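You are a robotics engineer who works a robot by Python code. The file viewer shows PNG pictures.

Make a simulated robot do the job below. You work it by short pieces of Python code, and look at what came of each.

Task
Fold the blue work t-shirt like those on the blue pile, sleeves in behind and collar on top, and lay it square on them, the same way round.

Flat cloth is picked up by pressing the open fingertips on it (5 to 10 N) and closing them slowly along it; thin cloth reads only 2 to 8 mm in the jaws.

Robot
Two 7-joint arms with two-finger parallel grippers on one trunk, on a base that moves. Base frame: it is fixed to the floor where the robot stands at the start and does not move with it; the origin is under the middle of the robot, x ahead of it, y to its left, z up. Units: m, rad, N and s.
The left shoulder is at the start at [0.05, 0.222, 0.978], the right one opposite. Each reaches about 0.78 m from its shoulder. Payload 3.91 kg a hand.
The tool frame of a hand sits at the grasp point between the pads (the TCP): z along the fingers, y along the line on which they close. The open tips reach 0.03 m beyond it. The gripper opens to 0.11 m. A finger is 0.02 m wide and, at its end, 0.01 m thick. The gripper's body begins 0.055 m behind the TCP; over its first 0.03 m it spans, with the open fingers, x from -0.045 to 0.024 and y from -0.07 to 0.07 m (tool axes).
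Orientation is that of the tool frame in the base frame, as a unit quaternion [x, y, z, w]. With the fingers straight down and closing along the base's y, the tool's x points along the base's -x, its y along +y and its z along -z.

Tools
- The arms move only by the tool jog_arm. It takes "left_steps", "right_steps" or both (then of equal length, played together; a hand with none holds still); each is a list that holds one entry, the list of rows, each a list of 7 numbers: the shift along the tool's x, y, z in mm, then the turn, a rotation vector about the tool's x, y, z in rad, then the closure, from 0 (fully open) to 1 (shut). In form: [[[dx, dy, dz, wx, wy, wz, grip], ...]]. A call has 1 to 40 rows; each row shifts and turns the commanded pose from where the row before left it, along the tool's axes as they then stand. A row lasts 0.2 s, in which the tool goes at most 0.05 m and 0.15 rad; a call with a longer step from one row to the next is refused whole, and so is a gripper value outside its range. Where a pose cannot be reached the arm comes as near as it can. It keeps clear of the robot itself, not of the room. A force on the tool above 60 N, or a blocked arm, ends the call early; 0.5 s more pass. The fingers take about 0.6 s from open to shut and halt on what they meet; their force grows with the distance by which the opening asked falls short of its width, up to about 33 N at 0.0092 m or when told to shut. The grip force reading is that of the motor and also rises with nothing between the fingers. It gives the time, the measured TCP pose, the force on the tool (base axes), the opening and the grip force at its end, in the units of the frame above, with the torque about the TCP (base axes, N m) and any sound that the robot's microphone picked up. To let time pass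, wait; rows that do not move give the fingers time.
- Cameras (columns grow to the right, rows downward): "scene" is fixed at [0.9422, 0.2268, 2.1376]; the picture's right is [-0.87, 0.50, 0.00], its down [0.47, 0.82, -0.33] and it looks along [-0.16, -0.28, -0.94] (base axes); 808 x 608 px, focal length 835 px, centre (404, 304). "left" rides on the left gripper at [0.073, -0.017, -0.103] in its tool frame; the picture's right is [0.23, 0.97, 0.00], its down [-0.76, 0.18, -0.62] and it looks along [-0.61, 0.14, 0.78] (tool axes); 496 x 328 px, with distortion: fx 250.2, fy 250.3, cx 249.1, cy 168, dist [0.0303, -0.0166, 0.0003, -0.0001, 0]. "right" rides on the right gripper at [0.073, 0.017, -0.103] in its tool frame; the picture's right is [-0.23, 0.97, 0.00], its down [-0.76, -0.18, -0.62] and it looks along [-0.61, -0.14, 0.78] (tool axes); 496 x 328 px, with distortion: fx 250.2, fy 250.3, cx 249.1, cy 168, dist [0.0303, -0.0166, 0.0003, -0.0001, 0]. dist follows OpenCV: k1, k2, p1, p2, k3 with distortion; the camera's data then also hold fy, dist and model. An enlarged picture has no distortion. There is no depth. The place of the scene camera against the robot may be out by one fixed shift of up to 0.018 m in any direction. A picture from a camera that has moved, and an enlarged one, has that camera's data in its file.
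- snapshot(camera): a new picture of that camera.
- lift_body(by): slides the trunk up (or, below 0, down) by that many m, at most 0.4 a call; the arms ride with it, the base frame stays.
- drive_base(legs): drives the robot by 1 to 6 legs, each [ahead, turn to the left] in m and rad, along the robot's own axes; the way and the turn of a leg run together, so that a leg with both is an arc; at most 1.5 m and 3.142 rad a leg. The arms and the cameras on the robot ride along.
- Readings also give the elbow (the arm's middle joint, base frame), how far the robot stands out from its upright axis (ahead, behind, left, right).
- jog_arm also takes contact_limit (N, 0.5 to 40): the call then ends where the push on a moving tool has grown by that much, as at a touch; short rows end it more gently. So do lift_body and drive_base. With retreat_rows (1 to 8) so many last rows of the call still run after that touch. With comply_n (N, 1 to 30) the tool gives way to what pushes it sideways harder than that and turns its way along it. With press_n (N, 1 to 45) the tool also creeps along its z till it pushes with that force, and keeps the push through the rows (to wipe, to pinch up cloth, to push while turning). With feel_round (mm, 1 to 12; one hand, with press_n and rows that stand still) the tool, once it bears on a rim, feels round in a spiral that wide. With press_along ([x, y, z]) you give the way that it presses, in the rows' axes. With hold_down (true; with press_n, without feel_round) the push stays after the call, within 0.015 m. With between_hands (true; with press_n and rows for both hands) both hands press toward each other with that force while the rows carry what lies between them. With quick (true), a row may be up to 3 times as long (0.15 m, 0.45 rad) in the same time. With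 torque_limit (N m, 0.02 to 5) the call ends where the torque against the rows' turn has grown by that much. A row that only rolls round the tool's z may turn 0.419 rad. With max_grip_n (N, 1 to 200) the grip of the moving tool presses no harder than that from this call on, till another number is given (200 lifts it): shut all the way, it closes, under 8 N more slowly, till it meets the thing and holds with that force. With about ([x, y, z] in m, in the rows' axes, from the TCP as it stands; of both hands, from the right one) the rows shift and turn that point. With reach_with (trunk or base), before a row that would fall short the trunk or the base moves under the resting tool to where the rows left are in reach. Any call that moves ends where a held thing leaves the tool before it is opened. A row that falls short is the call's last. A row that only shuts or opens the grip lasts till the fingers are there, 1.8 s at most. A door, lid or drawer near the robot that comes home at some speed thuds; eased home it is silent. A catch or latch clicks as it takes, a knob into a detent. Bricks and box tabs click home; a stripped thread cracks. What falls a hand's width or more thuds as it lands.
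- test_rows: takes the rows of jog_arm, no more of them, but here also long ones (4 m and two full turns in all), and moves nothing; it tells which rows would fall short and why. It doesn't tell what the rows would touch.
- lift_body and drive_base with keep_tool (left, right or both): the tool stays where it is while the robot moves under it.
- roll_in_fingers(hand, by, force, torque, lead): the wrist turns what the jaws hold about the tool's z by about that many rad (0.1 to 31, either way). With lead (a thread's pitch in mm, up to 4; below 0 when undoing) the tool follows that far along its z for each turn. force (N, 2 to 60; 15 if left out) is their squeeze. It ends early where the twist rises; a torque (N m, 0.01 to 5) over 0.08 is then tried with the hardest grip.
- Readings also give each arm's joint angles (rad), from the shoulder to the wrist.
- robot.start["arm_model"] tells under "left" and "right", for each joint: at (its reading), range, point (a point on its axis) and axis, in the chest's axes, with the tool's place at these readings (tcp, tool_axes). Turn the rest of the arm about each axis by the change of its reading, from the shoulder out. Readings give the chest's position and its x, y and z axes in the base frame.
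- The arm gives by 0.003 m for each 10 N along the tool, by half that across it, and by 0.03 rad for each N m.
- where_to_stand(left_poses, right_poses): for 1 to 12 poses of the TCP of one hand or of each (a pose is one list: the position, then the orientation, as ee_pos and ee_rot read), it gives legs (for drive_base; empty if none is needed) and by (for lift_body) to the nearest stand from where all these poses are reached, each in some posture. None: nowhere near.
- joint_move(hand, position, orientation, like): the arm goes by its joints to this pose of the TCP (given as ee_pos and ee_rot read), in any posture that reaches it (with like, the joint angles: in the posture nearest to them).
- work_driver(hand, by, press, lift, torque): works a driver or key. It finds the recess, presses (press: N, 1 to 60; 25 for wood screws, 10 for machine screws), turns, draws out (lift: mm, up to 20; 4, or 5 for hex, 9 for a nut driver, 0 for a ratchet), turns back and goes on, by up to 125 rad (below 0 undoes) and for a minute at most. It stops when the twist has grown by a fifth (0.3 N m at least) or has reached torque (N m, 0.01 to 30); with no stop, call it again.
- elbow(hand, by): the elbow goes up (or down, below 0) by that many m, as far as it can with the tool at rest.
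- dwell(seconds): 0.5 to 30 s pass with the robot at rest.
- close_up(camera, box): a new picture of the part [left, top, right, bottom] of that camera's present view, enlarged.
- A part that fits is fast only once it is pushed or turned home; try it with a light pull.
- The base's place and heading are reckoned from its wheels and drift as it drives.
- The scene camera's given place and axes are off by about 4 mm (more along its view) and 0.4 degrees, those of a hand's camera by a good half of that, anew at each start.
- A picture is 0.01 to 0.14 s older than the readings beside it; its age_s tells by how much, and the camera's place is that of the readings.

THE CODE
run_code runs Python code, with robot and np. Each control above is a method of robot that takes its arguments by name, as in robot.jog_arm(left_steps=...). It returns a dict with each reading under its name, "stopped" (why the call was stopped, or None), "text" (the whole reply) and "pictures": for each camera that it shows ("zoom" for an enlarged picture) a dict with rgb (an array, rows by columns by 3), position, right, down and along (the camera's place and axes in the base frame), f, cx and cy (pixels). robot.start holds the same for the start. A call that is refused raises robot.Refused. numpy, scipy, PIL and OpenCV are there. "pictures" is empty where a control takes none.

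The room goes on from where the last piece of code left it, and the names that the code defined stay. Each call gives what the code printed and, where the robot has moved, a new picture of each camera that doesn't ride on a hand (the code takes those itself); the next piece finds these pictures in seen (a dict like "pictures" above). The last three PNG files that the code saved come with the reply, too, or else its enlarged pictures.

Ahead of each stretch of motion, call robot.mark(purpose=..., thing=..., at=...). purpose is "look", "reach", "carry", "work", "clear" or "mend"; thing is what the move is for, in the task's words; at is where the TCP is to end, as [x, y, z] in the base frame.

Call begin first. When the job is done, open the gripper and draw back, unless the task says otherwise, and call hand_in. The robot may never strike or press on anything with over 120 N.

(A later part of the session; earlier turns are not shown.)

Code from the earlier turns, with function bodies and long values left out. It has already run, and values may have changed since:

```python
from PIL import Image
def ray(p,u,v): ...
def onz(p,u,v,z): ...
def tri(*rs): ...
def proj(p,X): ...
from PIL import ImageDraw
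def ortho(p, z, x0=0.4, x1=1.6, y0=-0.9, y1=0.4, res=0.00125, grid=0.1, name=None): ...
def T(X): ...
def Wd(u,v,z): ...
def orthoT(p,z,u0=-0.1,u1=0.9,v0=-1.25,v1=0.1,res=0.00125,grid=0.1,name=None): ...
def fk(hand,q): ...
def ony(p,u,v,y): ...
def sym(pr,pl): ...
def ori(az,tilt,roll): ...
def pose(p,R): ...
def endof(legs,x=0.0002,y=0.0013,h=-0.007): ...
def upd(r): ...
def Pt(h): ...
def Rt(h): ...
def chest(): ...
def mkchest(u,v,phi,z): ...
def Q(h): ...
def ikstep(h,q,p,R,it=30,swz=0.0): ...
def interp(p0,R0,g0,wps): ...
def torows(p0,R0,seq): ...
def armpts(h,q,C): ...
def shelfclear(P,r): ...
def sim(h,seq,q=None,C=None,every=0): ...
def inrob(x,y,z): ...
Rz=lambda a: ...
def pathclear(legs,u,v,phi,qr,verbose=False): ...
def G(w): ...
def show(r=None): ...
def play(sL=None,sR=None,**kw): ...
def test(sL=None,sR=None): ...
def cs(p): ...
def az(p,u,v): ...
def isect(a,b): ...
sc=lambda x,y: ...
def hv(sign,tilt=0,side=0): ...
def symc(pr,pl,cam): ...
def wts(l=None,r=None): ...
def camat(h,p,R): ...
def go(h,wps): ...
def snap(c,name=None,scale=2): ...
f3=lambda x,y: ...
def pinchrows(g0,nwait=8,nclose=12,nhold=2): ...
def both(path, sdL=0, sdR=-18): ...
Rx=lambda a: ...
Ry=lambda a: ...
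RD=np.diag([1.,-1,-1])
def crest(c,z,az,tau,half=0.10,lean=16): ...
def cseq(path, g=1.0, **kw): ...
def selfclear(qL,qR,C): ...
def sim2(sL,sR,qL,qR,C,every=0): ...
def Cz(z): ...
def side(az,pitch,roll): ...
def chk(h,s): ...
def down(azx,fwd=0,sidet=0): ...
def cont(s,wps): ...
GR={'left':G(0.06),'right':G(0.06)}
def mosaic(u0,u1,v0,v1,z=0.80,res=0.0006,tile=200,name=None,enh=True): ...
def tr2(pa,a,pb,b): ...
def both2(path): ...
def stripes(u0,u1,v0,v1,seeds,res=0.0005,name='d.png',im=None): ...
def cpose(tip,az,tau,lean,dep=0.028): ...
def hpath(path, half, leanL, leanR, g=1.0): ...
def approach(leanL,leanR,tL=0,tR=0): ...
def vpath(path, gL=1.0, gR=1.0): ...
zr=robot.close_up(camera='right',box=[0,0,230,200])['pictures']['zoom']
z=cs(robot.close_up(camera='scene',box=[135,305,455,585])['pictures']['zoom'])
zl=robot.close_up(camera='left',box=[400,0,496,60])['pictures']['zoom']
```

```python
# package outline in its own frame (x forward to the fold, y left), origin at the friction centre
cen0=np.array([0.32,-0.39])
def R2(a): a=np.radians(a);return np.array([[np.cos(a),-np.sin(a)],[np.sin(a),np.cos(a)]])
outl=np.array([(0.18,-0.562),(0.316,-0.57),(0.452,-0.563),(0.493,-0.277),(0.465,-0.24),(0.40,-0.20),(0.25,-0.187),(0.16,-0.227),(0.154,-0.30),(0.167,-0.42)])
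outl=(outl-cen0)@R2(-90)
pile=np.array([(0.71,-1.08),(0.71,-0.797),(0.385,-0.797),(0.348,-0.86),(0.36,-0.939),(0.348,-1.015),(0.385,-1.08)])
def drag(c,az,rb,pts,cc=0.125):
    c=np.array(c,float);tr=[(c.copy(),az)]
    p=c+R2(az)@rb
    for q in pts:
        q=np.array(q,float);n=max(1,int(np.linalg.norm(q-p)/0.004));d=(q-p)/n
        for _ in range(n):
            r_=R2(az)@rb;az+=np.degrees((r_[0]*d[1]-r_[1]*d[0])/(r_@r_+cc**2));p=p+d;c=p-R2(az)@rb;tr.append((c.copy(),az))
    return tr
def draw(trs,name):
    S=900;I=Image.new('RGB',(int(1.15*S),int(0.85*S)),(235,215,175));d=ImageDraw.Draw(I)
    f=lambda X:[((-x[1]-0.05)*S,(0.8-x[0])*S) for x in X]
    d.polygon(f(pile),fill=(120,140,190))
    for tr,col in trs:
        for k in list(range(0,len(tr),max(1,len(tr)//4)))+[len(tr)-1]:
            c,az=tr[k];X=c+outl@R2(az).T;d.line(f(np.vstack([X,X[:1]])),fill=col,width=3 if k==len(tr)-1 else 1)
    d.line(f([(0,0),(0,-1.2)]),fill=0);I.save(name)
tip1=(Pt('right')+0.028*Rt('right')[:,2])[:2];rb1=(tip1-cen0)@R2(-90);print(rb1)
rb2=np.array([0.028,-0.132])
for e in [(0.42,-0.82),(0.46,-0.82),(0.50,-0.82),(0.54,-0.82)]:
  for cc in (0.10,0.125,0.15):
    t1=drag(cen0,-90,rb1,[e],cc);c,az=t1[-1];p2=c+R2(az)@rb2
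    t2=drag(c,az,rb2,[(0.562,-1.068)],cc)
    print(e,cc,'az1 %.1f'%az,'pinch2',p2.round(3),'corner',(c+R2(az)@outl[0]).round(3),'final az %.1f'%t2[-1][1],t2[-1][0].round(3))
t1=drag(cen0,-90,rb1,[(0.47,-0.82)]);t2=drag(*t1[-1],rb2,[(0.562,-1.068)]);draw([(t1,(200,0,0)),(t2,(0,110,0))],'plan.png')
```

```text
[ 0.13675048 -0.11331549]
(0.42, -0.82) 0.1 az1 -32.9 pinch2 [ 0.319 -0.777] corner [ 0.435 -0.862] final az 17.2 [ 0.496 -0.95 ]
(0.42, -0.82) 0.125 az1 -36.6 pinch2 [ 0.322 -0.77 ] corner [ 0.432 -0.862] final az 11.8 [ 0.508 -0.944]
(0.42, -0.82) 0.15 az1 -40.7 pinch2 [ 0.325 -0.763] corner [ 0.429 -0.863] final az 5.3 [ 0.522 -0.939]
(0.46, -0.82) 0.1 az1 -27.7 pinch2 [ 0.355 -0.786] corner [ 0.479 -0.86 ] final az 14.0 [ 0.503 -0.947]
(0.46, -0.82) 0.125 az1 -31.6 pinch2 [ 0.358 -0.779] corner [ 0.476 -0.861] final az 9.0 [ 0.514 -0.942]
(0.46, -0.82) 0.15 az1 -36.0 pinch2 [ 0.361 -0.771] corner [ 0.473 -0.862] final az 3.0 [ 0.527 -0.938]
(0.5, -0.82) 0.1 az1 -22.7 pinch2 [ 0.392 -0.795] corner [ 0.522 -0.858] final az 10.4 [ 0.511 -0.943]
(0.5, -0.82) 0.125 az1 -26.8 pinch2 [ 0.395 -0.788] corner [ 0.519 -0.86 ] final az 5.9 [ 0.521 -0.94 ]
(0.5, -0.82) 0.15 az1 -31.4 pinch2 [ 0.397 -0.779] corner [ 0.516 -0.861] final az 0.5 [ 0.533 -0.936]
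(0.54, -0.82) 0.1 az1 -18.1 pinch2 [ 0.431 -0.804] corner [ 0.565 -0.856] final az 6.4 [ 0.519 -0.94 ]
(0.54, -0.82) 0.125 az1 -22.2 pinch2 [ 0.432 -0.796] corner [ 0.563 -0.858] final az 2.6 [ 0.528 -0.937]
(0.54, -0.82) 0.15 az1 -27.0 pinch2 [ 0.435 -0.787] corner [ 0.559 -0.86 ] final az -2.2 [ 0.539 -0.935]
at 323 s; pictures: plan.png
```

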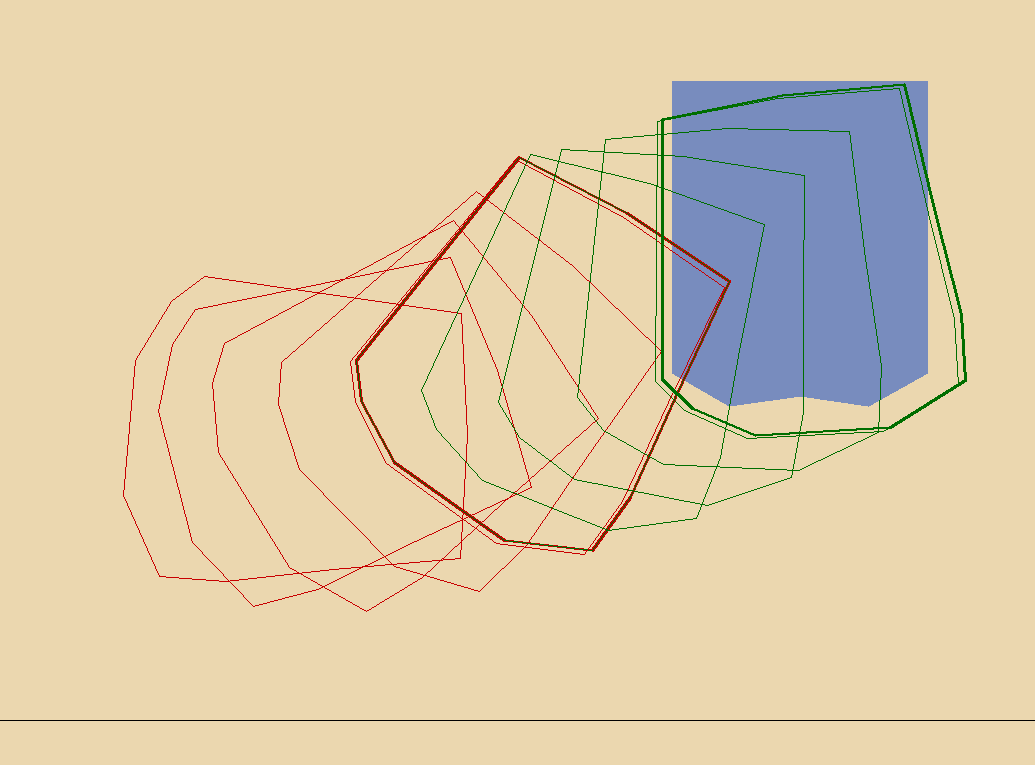

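```python
W1=[(0.27,-0.61),(0.36,-0.70),(0.425,-0.765),(0.452,-0.822)]
for cc in (0.10,0.125,0.15):
    t1=drag(cen0,-90,rb1,W1,cc);c,az=t1[-1];p2=c+R2(az)@rb2
    t2=drag(c,az,rb2,[(0.47,-0.88),(0.54,-0.98),(0.562,-1.068)],cc)
    print(cc,'az1 %.1f'%az,'pinch2',p2.round(3),'corner',(c+R2(az)@outl[0]).round(3),'final az %.1f'%t2[-1][1],t2[-1][0].round(3))
t1=drag(cen0,-90,rb1,W1);draw([(t1,(200,0,0)),(drag(*t1[-1],rb2,[(0.47,-0.88),(0.54,-0.98),(0.562,-1.068)]),(0,110,0))],'plan.png')
N=24;idx=np.linspace(0,len(t1)-1,N+1).astype(int)[1:];S1=[]
for j,k in enumerate(idx):
    c,az=t1[k];p=c+R2(az)@rb1;s=(j+1)/N
    zt=np.interp(s,[0,0.15,0.5,0.72,0.92,1],[0.824,0.826,0.83,0.868,0.868,0.858])
    S1.append((*cpose((p[0],p[1],zt),az,np.interp(s,[0,0.5,1],[-12,-8,8]),8),1.0))
print(chk('right',S1));print(sim('right',S1,None,None,6)[1]);test(None,S1)
```

```text
0.1 az1 -29.9 pinch2 [ 0.348 -0.784] corner [ 0.469 -0.863] final az 8.4 [ 0.515 -0.942]
0.125 az1 -33.6 pinch2 [ 0.351 -0.777] corner [ 0.467 -0.864] final az 4.9 [ 0.523 -0.939]
0.15 az1 -37.7 pinch2 [ 0.355 -0.77 ] corner [ 0.464 -0.865] final az 0.0 [ 0.534 -0.936]
(np.float64(17.8), np.float64(0.058), 24)
   5 [ 0.261 -0.606  0.854] q [ 1.76  1.19 -2.04  2.14 -1.61  1.07  0.67] elb [ 0.08 -0.87  1.12] err 0.000 0.00
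   11 [ 0.33  -0.676  0.857] q [ 1.75  1.15 -2.01  1.75 -1.4   1.15 -0.04] elb [ 0.09 -0.86  1.12] err 0.000 0.00
   17 [ 0.396 -0.741  0.896] q [ 1.79  1.07 -1.96  1.43 -1.37  1.27 -0.51] elb [ 0.11 -0.85  1.13] err 0.000 0.00
   23 [ 0.447 -0.823  0.885] q [ 1.7   1.   -1.94  1.07 -1.36  1.18 -0.92] elb [ 0.13 -0.84  1.12] err 0.000 0.00
[0.    0.    0.055 0.186]
test: every row is in reach
at 323 s; pictures: scene, plan.png
```

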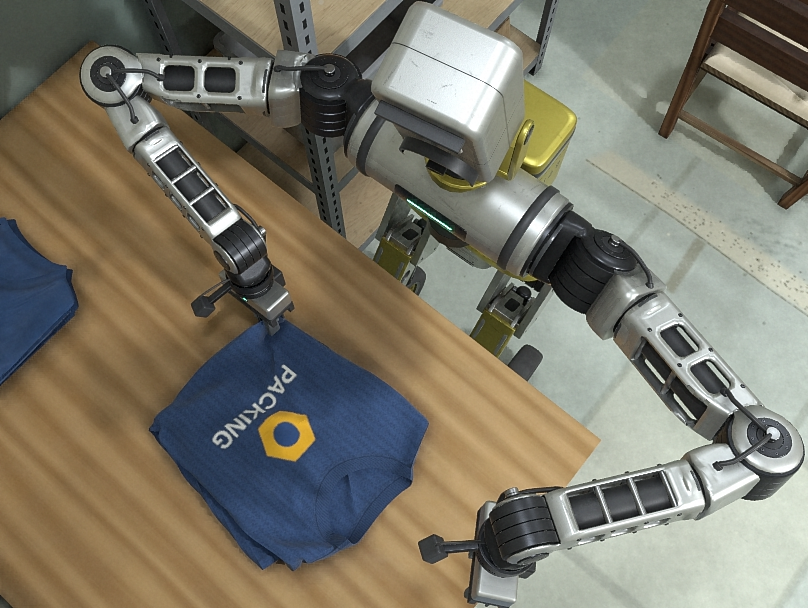

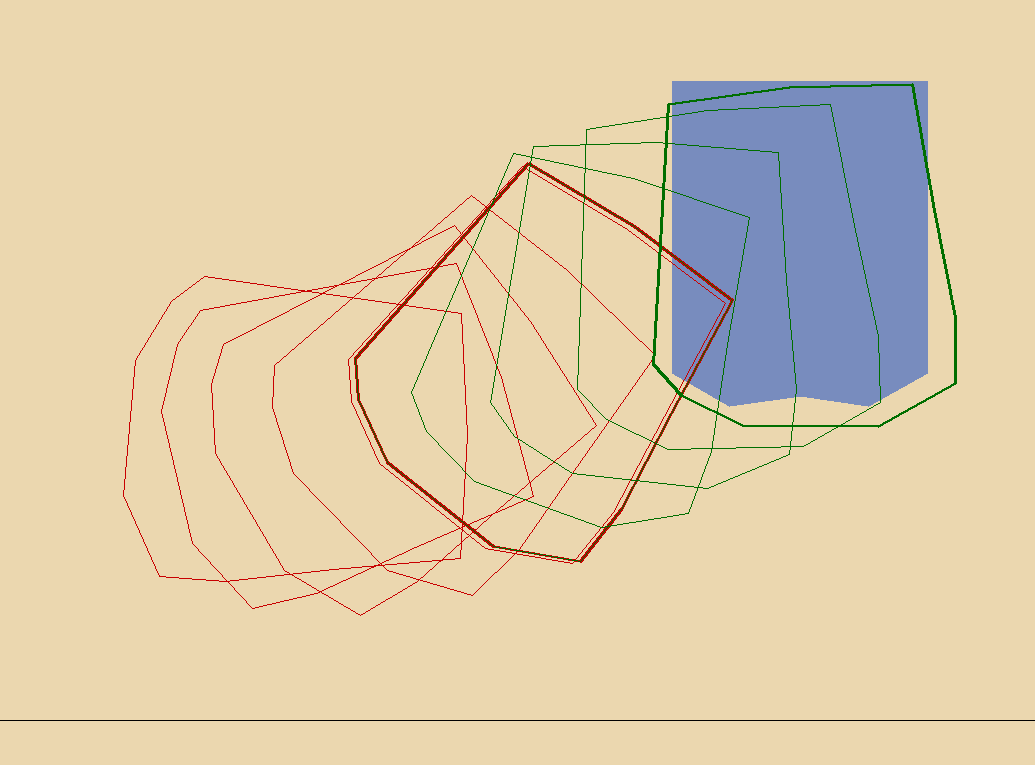

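```python
robot.mark(purpose='carry',thing='blue work t-shirt',at=list(map(float,Wd(*S1[-1][0]))))
r=play(None,S1[:14])
print('predicted',t1[idx[13]])
def overlay(c,az,name,u0=0.05,u1=0.72,v0=-0.95,v1=-0.2,z=0.82,res=0.0006):
    im=mosaic(u0,u1,v0,v1,z=z,res=res,name=name,enh=False)
    I=Image.open(name);I=Image.fromarray((np.array(I)*1.35).clip(0,255).astype(np.uint8));d=ImageDraw.Draw(I)
    f=lambda X:[((v1-x[1])/res,(u1-x[0])/res) for x in X]
    if c is not None:
        X=c+outl@R2(az).T;d.line(f(np.vstack([X,X[:1]])),fill=(255,0,0))
    d.line(f(np.vstack([pile,pile[:1]])),fill=(0,255,0));I.save(name);return im
im=overlay(*t1[idx[13]],'m.png')
```

```text
stopped: None
left [ 0.3017 -0.0409  1.0306] z [ 0.26 -0.   -0.97] x [ 0.48 -0.87  0.13] w 0.0389 gf 0.0 F [0.1 0.5 2. ] elb [0.013 0.115 1.176] q [ 2.18  1.19 -1.95  1.91 -1.46  1.47 -0.41]
right [ 0.3504 -0.6955  0.8724] z [ 0.05  0.16 -0.99] x [0.76 0.64 0.14] w 0.0061 gf 29.9 F [-1.2  1.6  0.4] elb [ 0.093 -0.858  1.126] q [ 1.74  1.13 -1.96  1.67 -1.4   1.21 -0.18]
chest [-0.122 -0.384  1.109] 2.8 out [0.54, 0.29, 0.56, 0.55] t 326.0
predicted (array([ 0.34841366, -0.5137155 ]), np.float64(-49.425756979606874))
at 327 s; pictures: scene, m.png
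```

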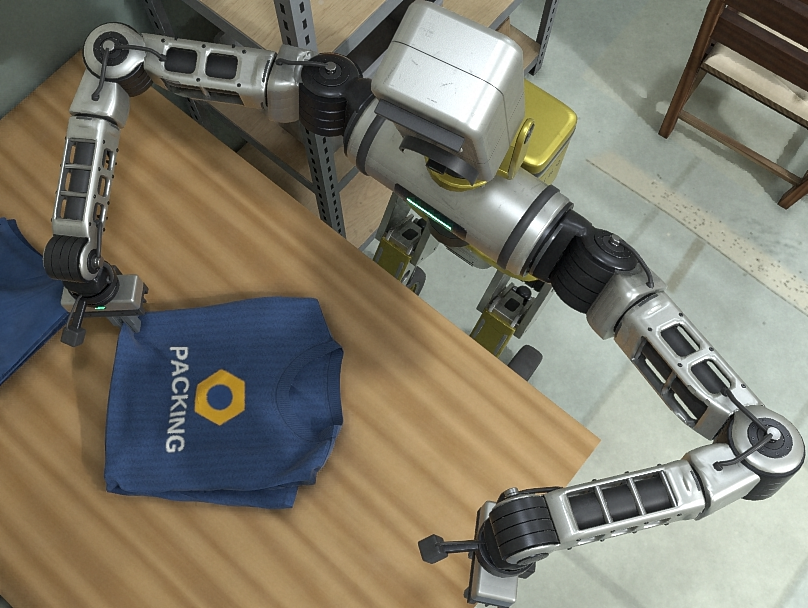

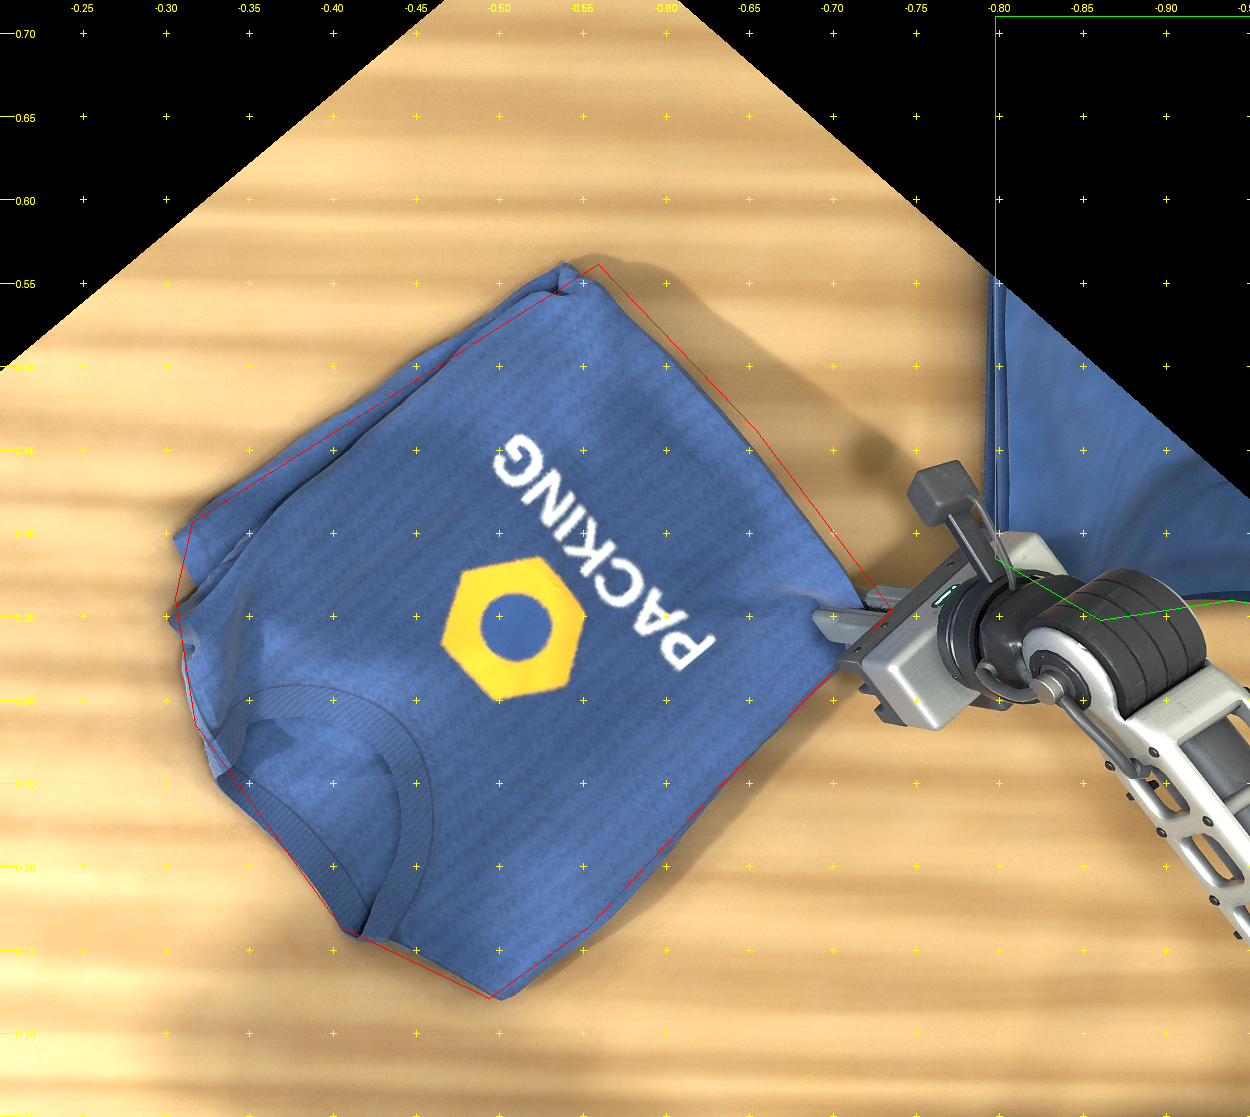

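```python
r=play(None,S1[14:])
pr=snap('right','r.png')
im=overlay(*t1[-1],'m.png',v0=-1.05,v1=-0.3)
```

```text
stopped: None
left [ 0.3015 -0.0407  1.0306] z [ 0.26 -0.   -0.97] x [ 0.48 -0.87  0.13] w 0.0389 gf 0.1 F [-0.7  1.1  1.6] elb [0.012 0.114 1.175] q [ 2.18  1.19 -1.94  1.91 -1.45  1.48 -0.41]
right [ 0.4461 -0.8227  0.8866] z [ 0.19  0.04 -0.98] x [0.53 0.83 0.14] w 0.0061 gf 29.7 F [-2.1  1.5  4.4] elb [ 0.126 -0.836  1.123] q [ 1.7   1.   -1.94  1.07 -1.36  1.19 -0.92]
chest [-0.122 -0.384  1.107] 2.8 out [0.6, 0.29, 0.56, 0.53] t 329.3
at 332 s; pictures: scene, r.png, m.png
```

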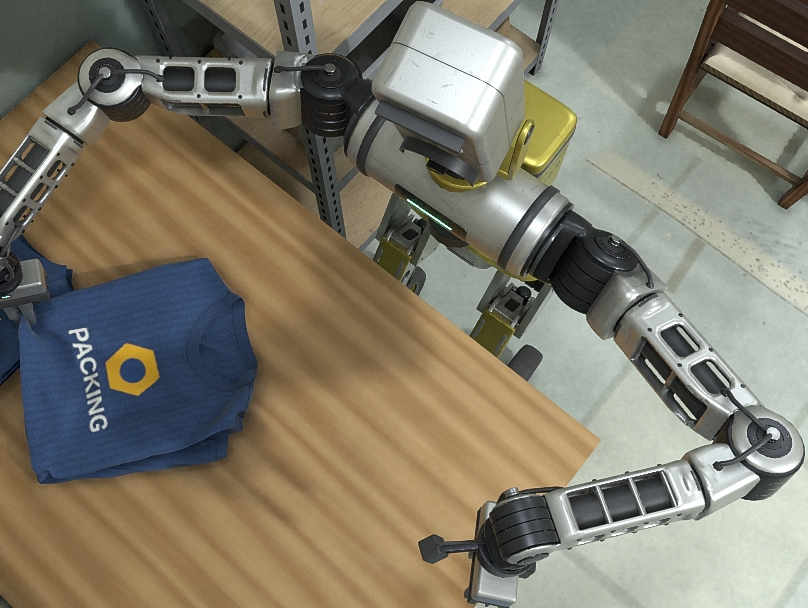

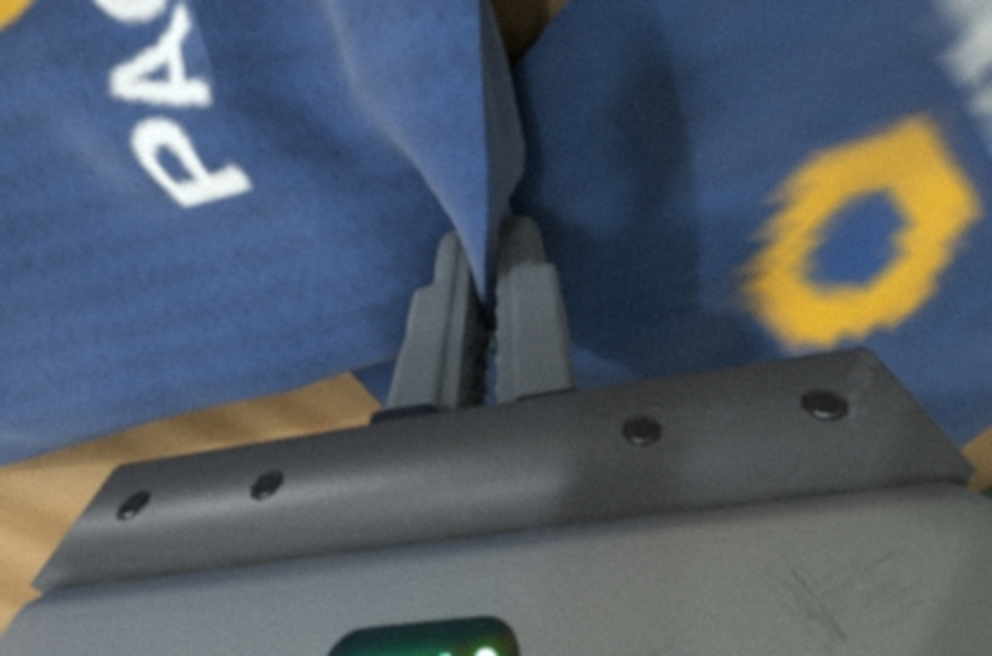

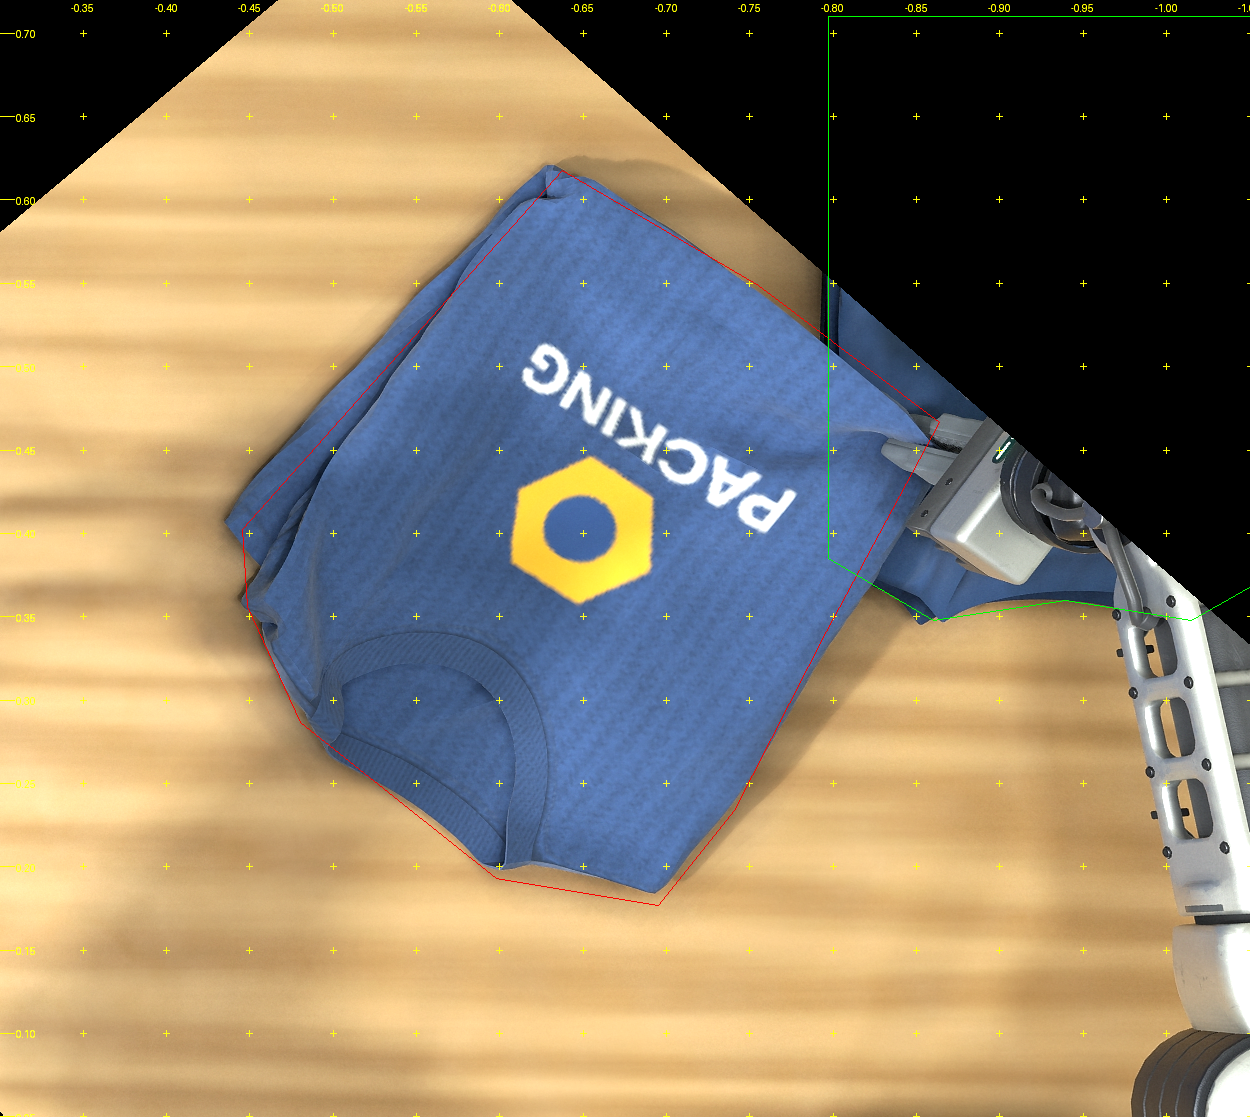

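```python
def epose(tip,az,pitch,roll=0,dep=0.028):
    """fingers point toward azimuth az, pitched down, camera up, closing level; roll>0 raises the left finger"""
    R=Rz(az)@Rx(roll)@Ry(-(90-pitch))@RD
    return np.array(tip,float)-dep*R[:,2],R
print(RD,epose((0,0,0),0,50,8)[1].round(2))
def Cpose(head,z): return (np.array([-0.122,-0.384,z]),Rz(head))
for head,cz in ((2.8,1.107),(2.8,1.02),(10,1.02),(15,1.02),(18,1.02)):
  C2=Cpose(head,cz)
  for pit in (70,55):
    p1,R1=epose((0.35,-0.78,0.89),-34,pit,8)
    a=go('right',[(Pt('right')+[0.02,-0.02,0.06],None,None,3),(p1,R1,None,14)])
    qs,w0=sim('right',a,None,C2)
    b=cont(a,[(*epose((0.35,-0.78,0.803),-34,pit,8),1,3),(*epose((0.40,-0.83,0.86),-26,pit,0),1,4),(*epose((0.48,-0.91,0.86),-18,50,0),1,5),(*epose((0.54,-0.99,0.858),-20,42,0),1,5),(*epose((0.562,-1.065,0.852),-24,34,0),1,5),(*epose((0.562,-1.09,0.868),-28,30,0),1,3)])
    qs2,w=sim('right',b[:-3],qs[-1],C2);qs3,w3=sim('right',b[-3:],qs2[-1],C2)
    print(head,cz,pit,w0,w,w3,qs2[-1].round(2),np.array([selfclear(Q('left'),q,C2) for q in qs+qs2]).min(0))
```

```text
[[ 1.  0.  0.]
 [ 0. -1.  0.]
 [ 0.  0. -1.]] [[ 0.77  0.    0.64]
 [-0.09 -0.99  0.11]
 [ 0.64 -0.14 -0.76]]
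2.8 1.107 70 [0.    0.    0.033 0.242] [0.027 0.024 0.035 0.127] [0.032 0.023 0.065 0.128] [ 1.28  0.86 -1.61  0.27 -1.04  0.34 -0.38] [0.334 0.214]
2.8 1.107 55 [0.    0.    0.028 0.217] [0.027 0.024 0.03  0.127] [0.032 0.023 0.065 0.128] [ 1.28  0.86 -1.62  0.27 -1.03  0.34 -0.39] [0.334 0.214]
2.8 1.02 70 [0.    0.    0.034 0.155] [0.014 0.016 0.033 0.123] [0.019 0.019 0.065 0.124] [ 1.48  0.87 -1.7   0.26 -1.14  0.49 -0.31] [0.334 0.221]
2.8 1.02 55 [0.    0.    0.027 0.155] [0.014 0.016 0.027 0.123] [0.019 0.019 0.065 0.124] [ 1.48  0.87 -1.7   0.26 -1.14  0.49 -0.31] [0.334 0.221]
10 1.02 70 [0.    0.    0.055 0.148] [0.001 0.001 0.052 0.124] [0.006 0.006 0.087 0.125] [ 1.46  0.98 -1.7   0.14 -0.94  0.55 -0.5 ] [0.334 0.229]
10 1.02 55 [0.    0.    0.048 0.134] [0.001 0.001 0.045 0.124] [0.006 0.006 0.087 0.125] [ 1.46  0.98 -1.7   0.14 -0.94  0.55 -0.5 ] [0.334 0.227]
15 1.02 70 [0.    0.    0.071 0.123] [0.    0.    0.064 0.114] [0.    0.    0.104 0.125] [ 1.57  1.24 -1.95  0.43 -0.94  0.46 -0.34] [0.334 0.229]
15 1.02 55 [0.    0.    0.057 0.106] [0.    0.    0.039 0.101] [0.    0.    0.104 0.125] [ 1.57  1.24 -1.95  0.43 -0.93  0.46 -0.34] [0.334 0.229]
18 1.02 70 [0.    0.    0.08  0.107] [0.    0.    0.063 0.097] [0.    0.    0.116 0.125] [ 1.66  1.33 -2.09  0.5  -0.89  0.43 -0.34] [0.334 0.229]
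18 1.02 55 [0.    0.    0.059 0.089] [0.    0.    0.035 0.082] [0.    0.    0.116 0.125] [ 1.67  1.33 -2.1   0.5  -0.88  0.43 -0.34] [0.334 0.229]
at 332 s; pictures: none, as the robot has not moved
```

```python
import inspect
print(outl, pile)
print(Pt('right'),Pt('left'),GR)
```

```text
[[ 0.172 -0.14 ]
 [ 0.18  -0.004]
 [ 0.173  0.132]
 [-0.113  0.173]
 [-0.15   0.145]
 [-0.19   0.08 ]
 [-0.203 -0.07 ]
 [-0.163 -0.16 ]
 [-0.09  -0.166]
 [ 0.03  -0.153]] [[ 0.71  -1.08 ]
 [ 0.71  -0.797]
 [ 0.385 -0.797]
 [ 0.348 -0.86 ]
 [ 0.36  -0.939]
 [ 0.348 -1.015]
 [ 0.385 -1.08 ]]
[ 0.4461374  -0.82265604  0.8866    ] [ 0.30153362 -0.04069065  1.0306    ] {'left': 0.6363636363636364, 'right': 1}
at 332 s; pictures: none, as the robot has not moved
```

```python
c0,az0=t1[-1]
print(c0,az0)
overlay(c0,az0,'ov.png',u0=0.1,u1=0.78,v0=-1.15,v1=-0.35,z=0.82,res=0.0008)
pr=snap('right','r.png'); ps=snap('scene','s.png',1)
```

```text
[ 0.40068354 -0.65197731] -33.558920828643195
at 332 s; pictures: ov.png, r.png, s.png
```

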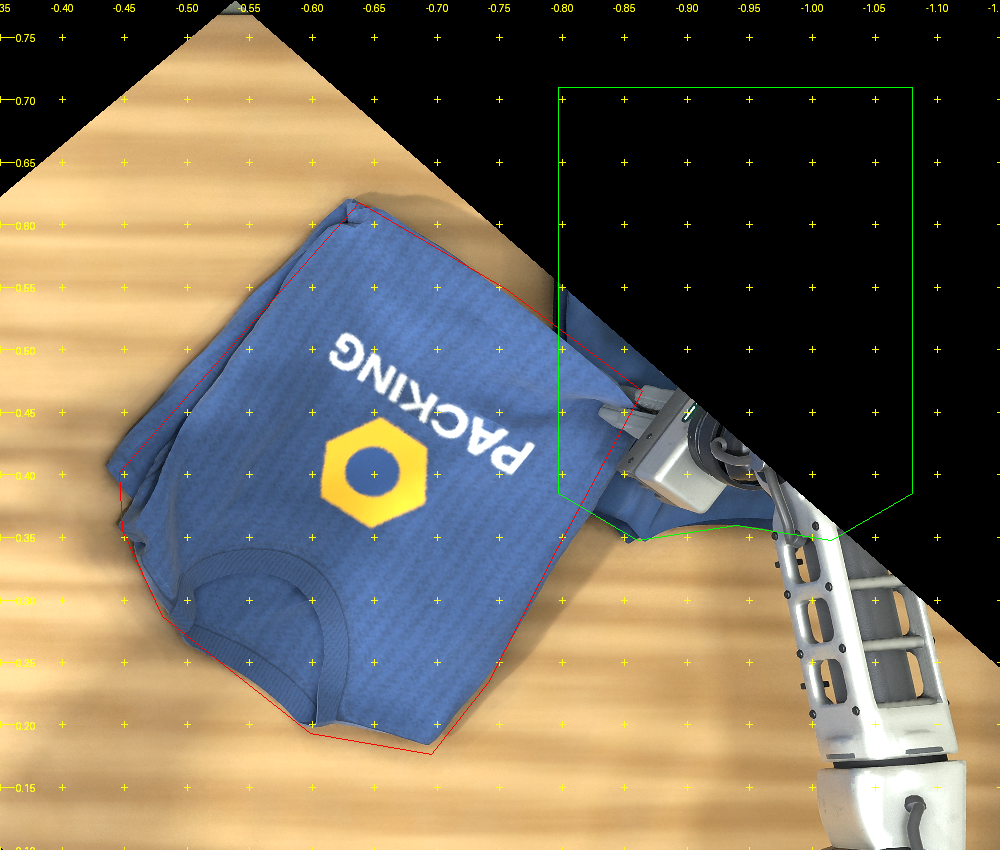

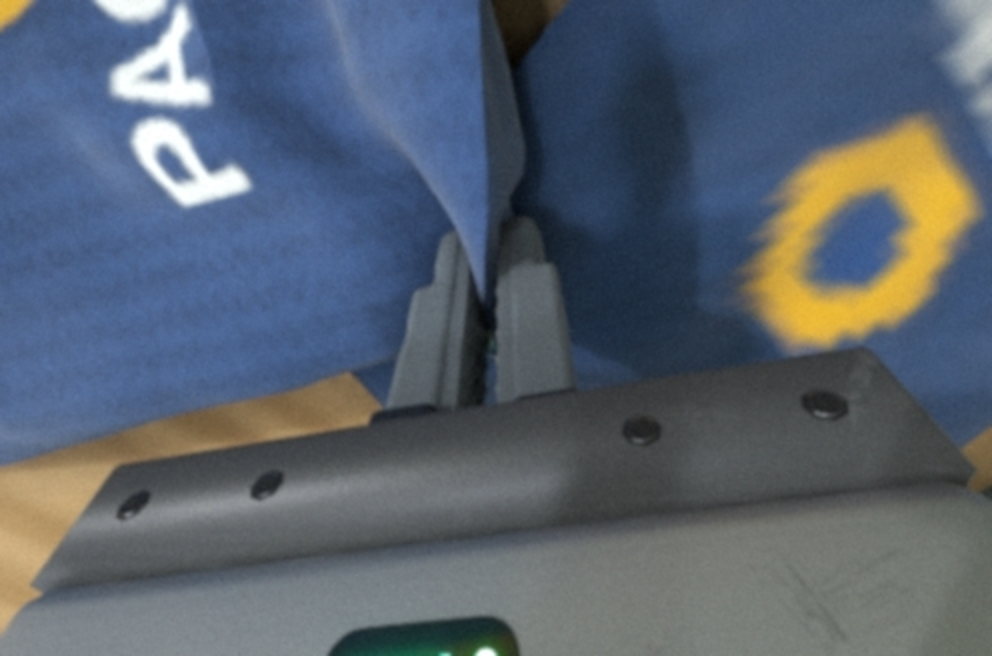

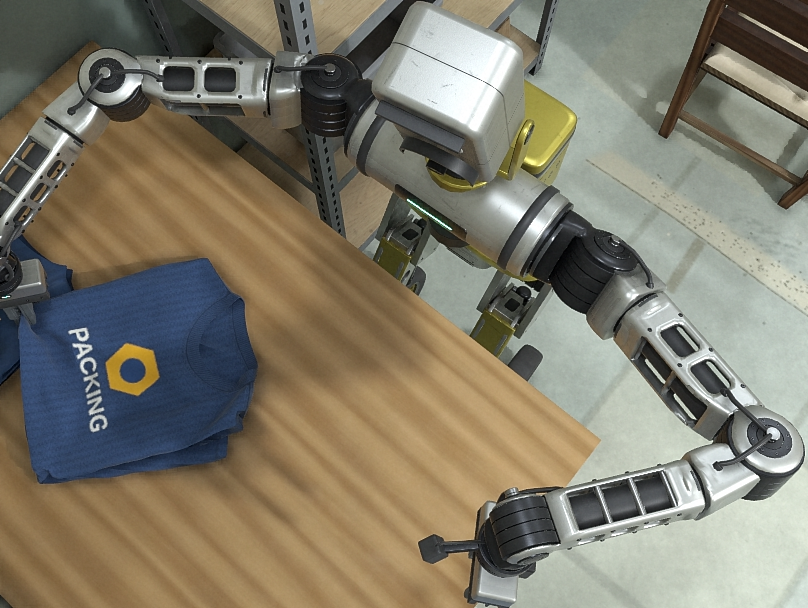

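```python
show()
tip0=Pt('right')+0.028*Rt('right')[:,2];print(tip0)
d=np.array([np.cos(np.radians(-34)),np.sin(np.radians(-34)),0])
R0=Rt('right');p0=Pt('right')
s=go('right',[(p0+[0,0,-0.004],None,G(0.03),3),(p0+0.035*d+[0,0,0.012],None,G(0.035),4),(p0+0.04*d+[0,0,0.05],None,G(0.05),2)])
print(chk('right',s),sim('right',s,every=3)[1])
qs,_=sim('right',s)
# after the base turn
for head,z in [(15,1.02),(16,1.02),(15,1.05)]:
    C0=chest();C1=Cpose(head,z)
    M=C1[1]@C0[1].T
    p1=C1[0]+M@(s[-1][0]-C0[0]);R1=M@s[-1][1]
    print(head,z,p1.round(3))
    tip=np.array([0.35,-0.775,0.81])
    pa,Ra=epose(tip+[0,0,0.07],-34,60,8);pb,Rb=epose(tip,-34,60,8)
    s2=interp(p1,R1,G(0.05),[(pa,Ra,G(0.07),14),(pb,Rb,None,4)])
    q2,w=sim('right',s2,qs[-1],C1,every=6);print(w)
```

```text
left [ 0.3015 -0.0407  1.0306] z [ 0.26 -0.   -0.97] x [ 0.48 -0.87  0.13] w 0.0389 gf 0.1 F [-0.7  1.1  1.6] elb [0.012 0.114 1.175] q [ 2.18  1.19 -1.94  1.91 -1.45  1.48 -0.41]
right [ 0.4461 -0.8227  0.8866] z [ 0.19  0.04 -0.98] x [0.53 0.83 0.14] w 0.0061 gf 29.7 F [-2.1  1.5  4.4] elb [ 0.126 -0.836  1.123] q [ 1.7   1.   -1.94  1.07 -1.36  1.19 -0.92]
chest [-0.122 -0.384  1.107] 2.8 out [0.6, 0.29, 0.56, 0.53] t 329.3
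[ 0.45154927 -0.82146075  0.859154  ]
   2 [ 0.446 -0.823  0.883] q [ 1.69  1.   -1.94  1.07 -1.36  1.18 -0.91] elb [ 0.13 -0.84  1.12] err 0.000 0.00
   5 [ 0.468 -0.837  0.895] q [ 1.67  0.91 -1.91  0.86 -1.3   1.23 -1.04] elb [ 0.15 -0.82  1.12] err 0.000 0.00
   8 [ 0.479 -0.845  0.937] q [ 1.73  0.85 -1.89  0.72 -1.28  1.33 -1.11] elb [ 0.16 -0.8   1.13] err 0.000 0.00
(np.float64(19.2), np.float64(0.0), 9) [0.    0.    0.064 0.219]
15 1.02 [ 0.563 -0.708  0.85 ]
   5 [ 0.466 -0.735  0.873] q [ 1.99  1.39 -1.96  1.57 -1.62  1.22  0.02] elb [ 0.13 -0.85  1.04] err 0.000 0.00
   11 [ 0.369 -0.761  0.896] q [ 2.1   1.75 -1.88  2.06 -1.92  1.44  0.93] elb [ 0.03 -0.88  1.  ] err 0.000 0.00
   17 [ 0.337 -0.77   0.834] q [ 2.02  1.89 -2.02  2.2  -2.14  1.33  1.27] elb [-0.   -0.88  0.98] err 0.000 0.00
[0.    0.    0.05  0.111]
16 1.02 [ 0.569 -0.696  0.85 ]
   5 [ 0.469 -0.728  0.873] q [ 1.99  1.4  -1.96  1.58 -1.62  1.23  0.03] elb [ 0.13 -0.84  1.04] err 0.000 0.00
   11 [ 0.37  -0.759  0.896] q [ 2.1   1.78 -1.87  2.07 -1.93  1.45  0.92] elb [ 0.04 -0.88  0.99] err 0.000 0.00
   17 [ 0.337 -0.77   0.834] q [ 2.03  1.93 -2.01  2.21 -2.14  1.34  1.25] elb [-0.01 -0.88  0.97] err 0.000 0.00
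[0.    0.    0.049 0.106]
15 1.05 [ 0.563 -0.708  0.88 ]
   5 [ 0.466 -0.735  0.89 ] q [ 1.96  1.39 -1.97  1.58 -1.62  1.19  0.03] elb [ 0.13 -0.85  1.07] err 0.000 0.00
   11 [ 0.369 -0.761  0.901] q [ 2.04  1.77 -1.92  2.07 -1.97  1.36  0.96] elb [ 0.03 -0.88  1.03] err 0.000 0.00
   17 [ 0.337 -0.77   0.834] q [ 1.96  1.88 -2.08  2.18 -2.21  1.23  1.32] elb [-0.   -0.88  1.01] err 0.000 0.00
[0.    0.    0.05  0.143]
at 332 s; pictures: none, as the robot has not moved
```

```python
robot.mark(purpose='clear',thing='blue work t-shirt',at=list(map(float,Wd(*s[-1][0]))))
r=play(sR=s);GR['right']=G(0.05)
pr=snap('right','r.png')
overlay(c0,az0,'ov.png',u0=0.1,u1=0.70,v0=-1.0,v1=-0.4,z=0.82,res=0.0006)
```

```text
stopped: None
left [ 0.3017 -0.0408  1.0306] z [ 0.26 -0.   -0.97] x [ 0.48 -0.87  0.13] w 0.0389 gf 0.1 F [-0.9  1.5  1.9] elb [0.012 0.114 1.175] q [ 2.18  1.19 -1.94  1.91 -1.45  1.48 -0.41]
right [ 0.4799 -0.845   0.9355] z [ 0.19  0.04 -0.98] x [0.53 0.83 0.14] w 0.0502 gf 0.0 F [-0.6  2.1  0.3] elb [ 0.16  -0.802  1.132] q [ 1.72  0.84 -1.88  0.7  -1.29  1.34 -1.11]
chest [-0.122 -0.384  1.107] 2.8 out [0.64, 0.29, 0.56, 0.55] t 334.3
at 334 s; pictures: scene, r.png, ov.png
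```

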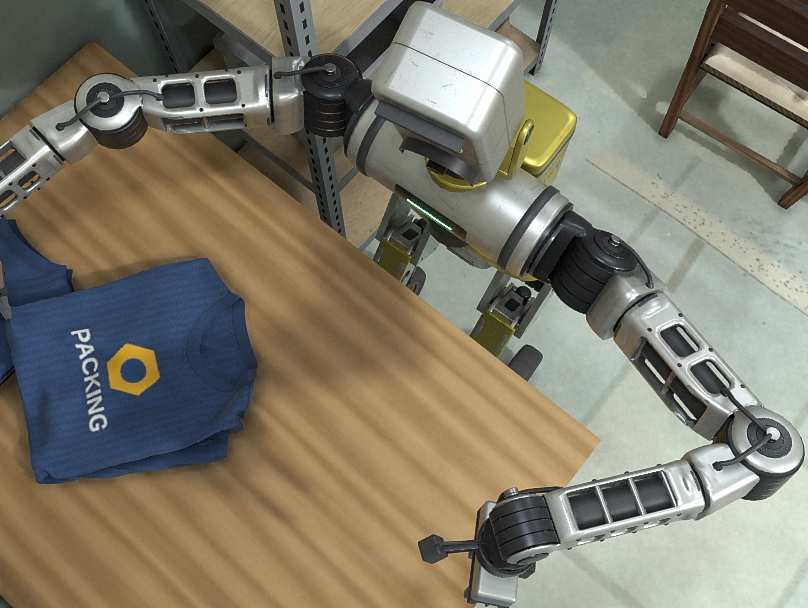

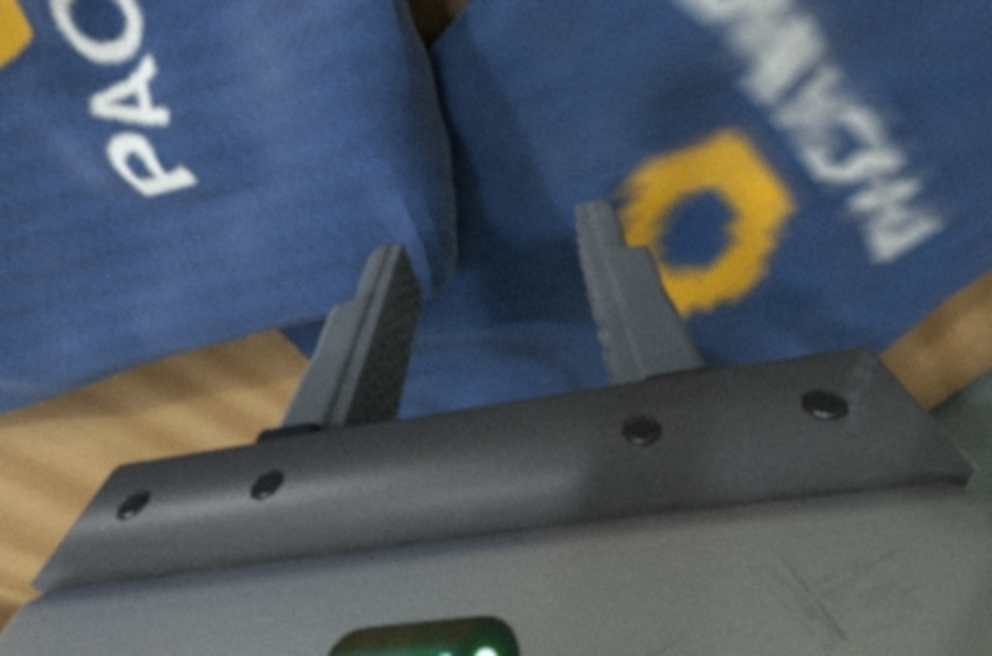

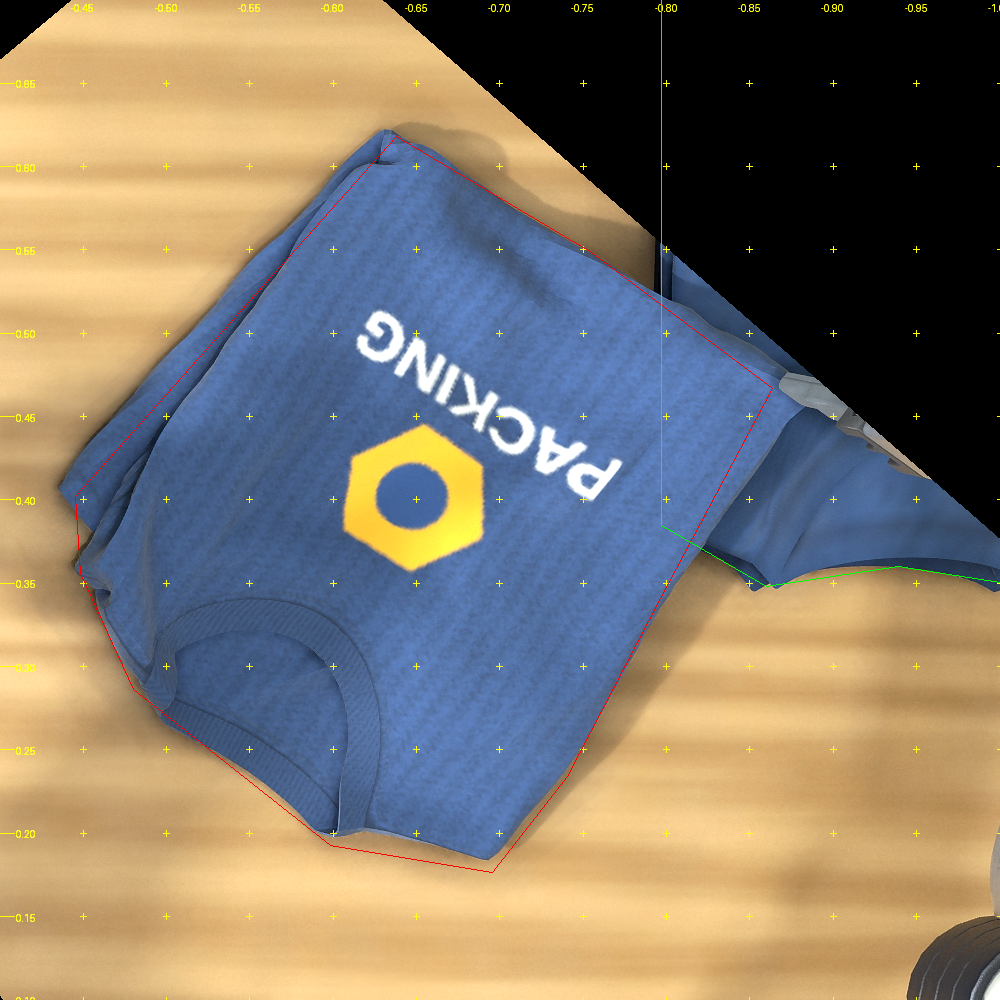

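```python
robot.mark(purpose='reach',thing='blue work t-shirt',at=list(map(float,Wd(0.337,-0.77,0.835))))
pA=snap('right')
r=upd(robot.drive_base(legs=[[0,0.222]]));show(r)
pB=snap('right','r.png')
```

```text
stopped: stopped in leg 1: the robot was blocked (the scanner: something stands in the base's way); the commanded pose is now the measured one
left [0.2602 0.0048 1.0306] z [ 0.26  0.03 -0.97] x [ 0.58 -0.81  0.13] w 0.0389 gf 0.0 F [-1.1  1.6  2. ] elb [-0.045  0.127  1.175] q [ 2.18  1.19 -1.94  1.91 -1.45  1.48 -0.41]
right [ 0.5283 -0.7741  0.9354] z [ 0.18  0.06 -0.98] x [0.44 0.89 0.14] w 0.0502 gf 0.0 F [-0.8  2.   0.2] elb [ 0.205 -0.768  1.132] q [ 1.72  0.84 -1.88  0.7  -1.29  1.34 -1.11]
chest [-0.122 -0.384  1.107] 9.3 out [0.64, 0.29, 0.56, 0.55] t 337.6
at 338 s; pictures: scene, r.png
```

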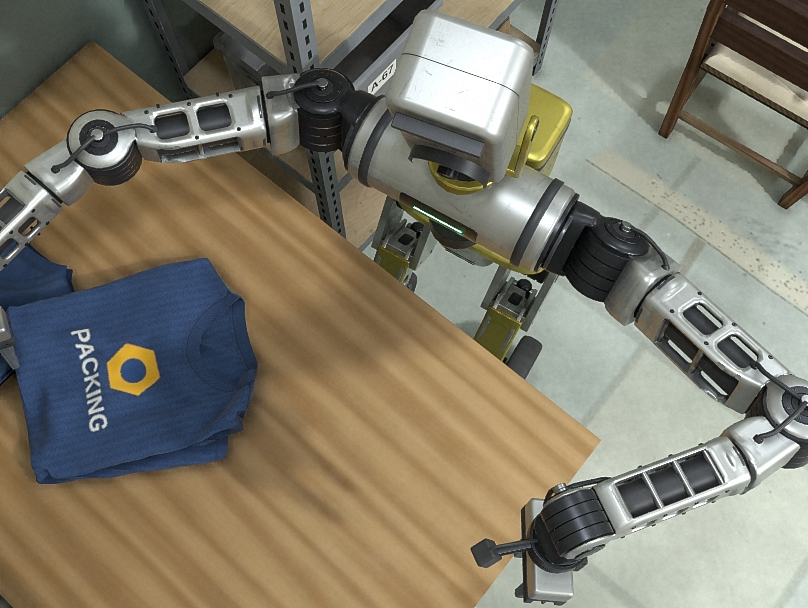

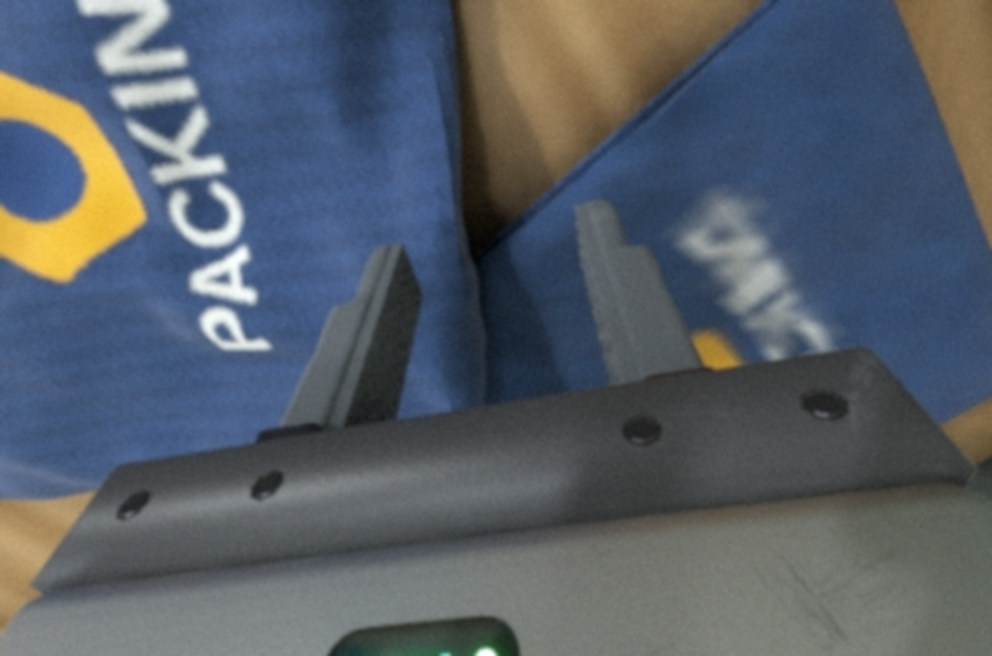

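```python
print(r['text'])
z=robot.close_up(camera='scene',box=[330,0,650,240])['pictures']['zoom'];Image.fromarray(z['rgb']).save('z1.png')
z=robot.close_up(camera='scene',box=[320,170,600,380])['pictures']['zoom'];Image.fromarray(z['rgb']).save('z2.png')
print(robot.start['text'][:3000])
```

```text
time_s: 337.6
left_ee_pos: [0.8004, 0.2696, 1.0306]
left_ee_rot: [0.95, -0.284, 0.096, -0.09]
left_contact_force: [-1.6, 1.1, 2.0]
left_wrist_torque: [-0.23, -0.12, -0.02]
left_width: 0.0389
left_gripper_force: 0.0
left_joint angles: [2.185, 1.189, -1.944, 1.906, -1.452, 1.477, -0.41]
left_elbow: [0.472, 0.278, 1.175]
right_ee_pos: [1.3229, -0.3673, 0.9354]
right_ee_rot: [0.742, 0.664, 0.098, 0.004]
right_contact_force: [-1.4, 1.6, 0.2]
right_wrist_torque: [-0.41, -0.33, -0.19]
right_width: 0.0502
right_gripper_force: 0.0
right_joint angles: [1.719, 0.843, -1.876, 0.705, -1.293, 1.335, -1.11]
right_elbow: [1.018, -0.474, 1.132]
trunk travel left (down, up): [-0.349, 0.134]
robot x, y, heading: [0.579, -0.228, 0.513]
stands out: [0.64, 0.29, 0.56, 0.55]
chest position: [0.5774, -0.2278, 1.1068]
chest axes: [[0.8686, 0.4955, 0.0], [-0.4955, 0.8686, 0.0], [0.0, 0.0, 1.0]]
stops so far: 1
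stopped in leg 1: the robot was blocked (the scanner: something stands in the base's way); the commanded pose is now the measured one
time_s: 0.0
left_ee_pos: [0.5003, 0.1569, 1.0206]
left_ee_rot: [-0.001, 1.0, -0.001, 0.001]
left_contact_force: [0.0, 0.0, 0.0]
left_wrist_torque: [0.0, 0.0, 0.0]
left_width: 0.11
left_gripper_force: 0.0
left_joint angles: [2.288, 0.396, -2.021, 1.169, -0.922, 1.712, -2.471]
left_elbow: [0.268, 0.321, 1.157]
right_ee_pos: [0.3661, -0.1695, 1.0342]
right_ee_rot: [0.0, 1.0, 0.0, 0.0]
right_contact_force: [0.0, 0.0, 0.0]
right_wrist_torque: [0.0, 0.0, 0.0]
right_width: 0.11
right_gripper_force: 0.0
right_joint angles: [2.525, 0.688, -1.958, 1.761, -0.829, 1.707, -2.162]
right_elbow: [0.196, -0.397, 1.171]
trunk travel left (down, up): [-0.22, 0.262]
robot x, y, heading: [0.0002, 0.0013, -0.007]
stands out: [0.55, 0.29, 0.4, 0.47]
chest position: [-0.0, 0.0, 0.9784]
chest axes: [[1.0, 0.0, 0.0], [0.0, 1.0, 0.0], [0.0, 0.0, 1.0]]
at 338 s; pictures: z1.png, z2.png
```

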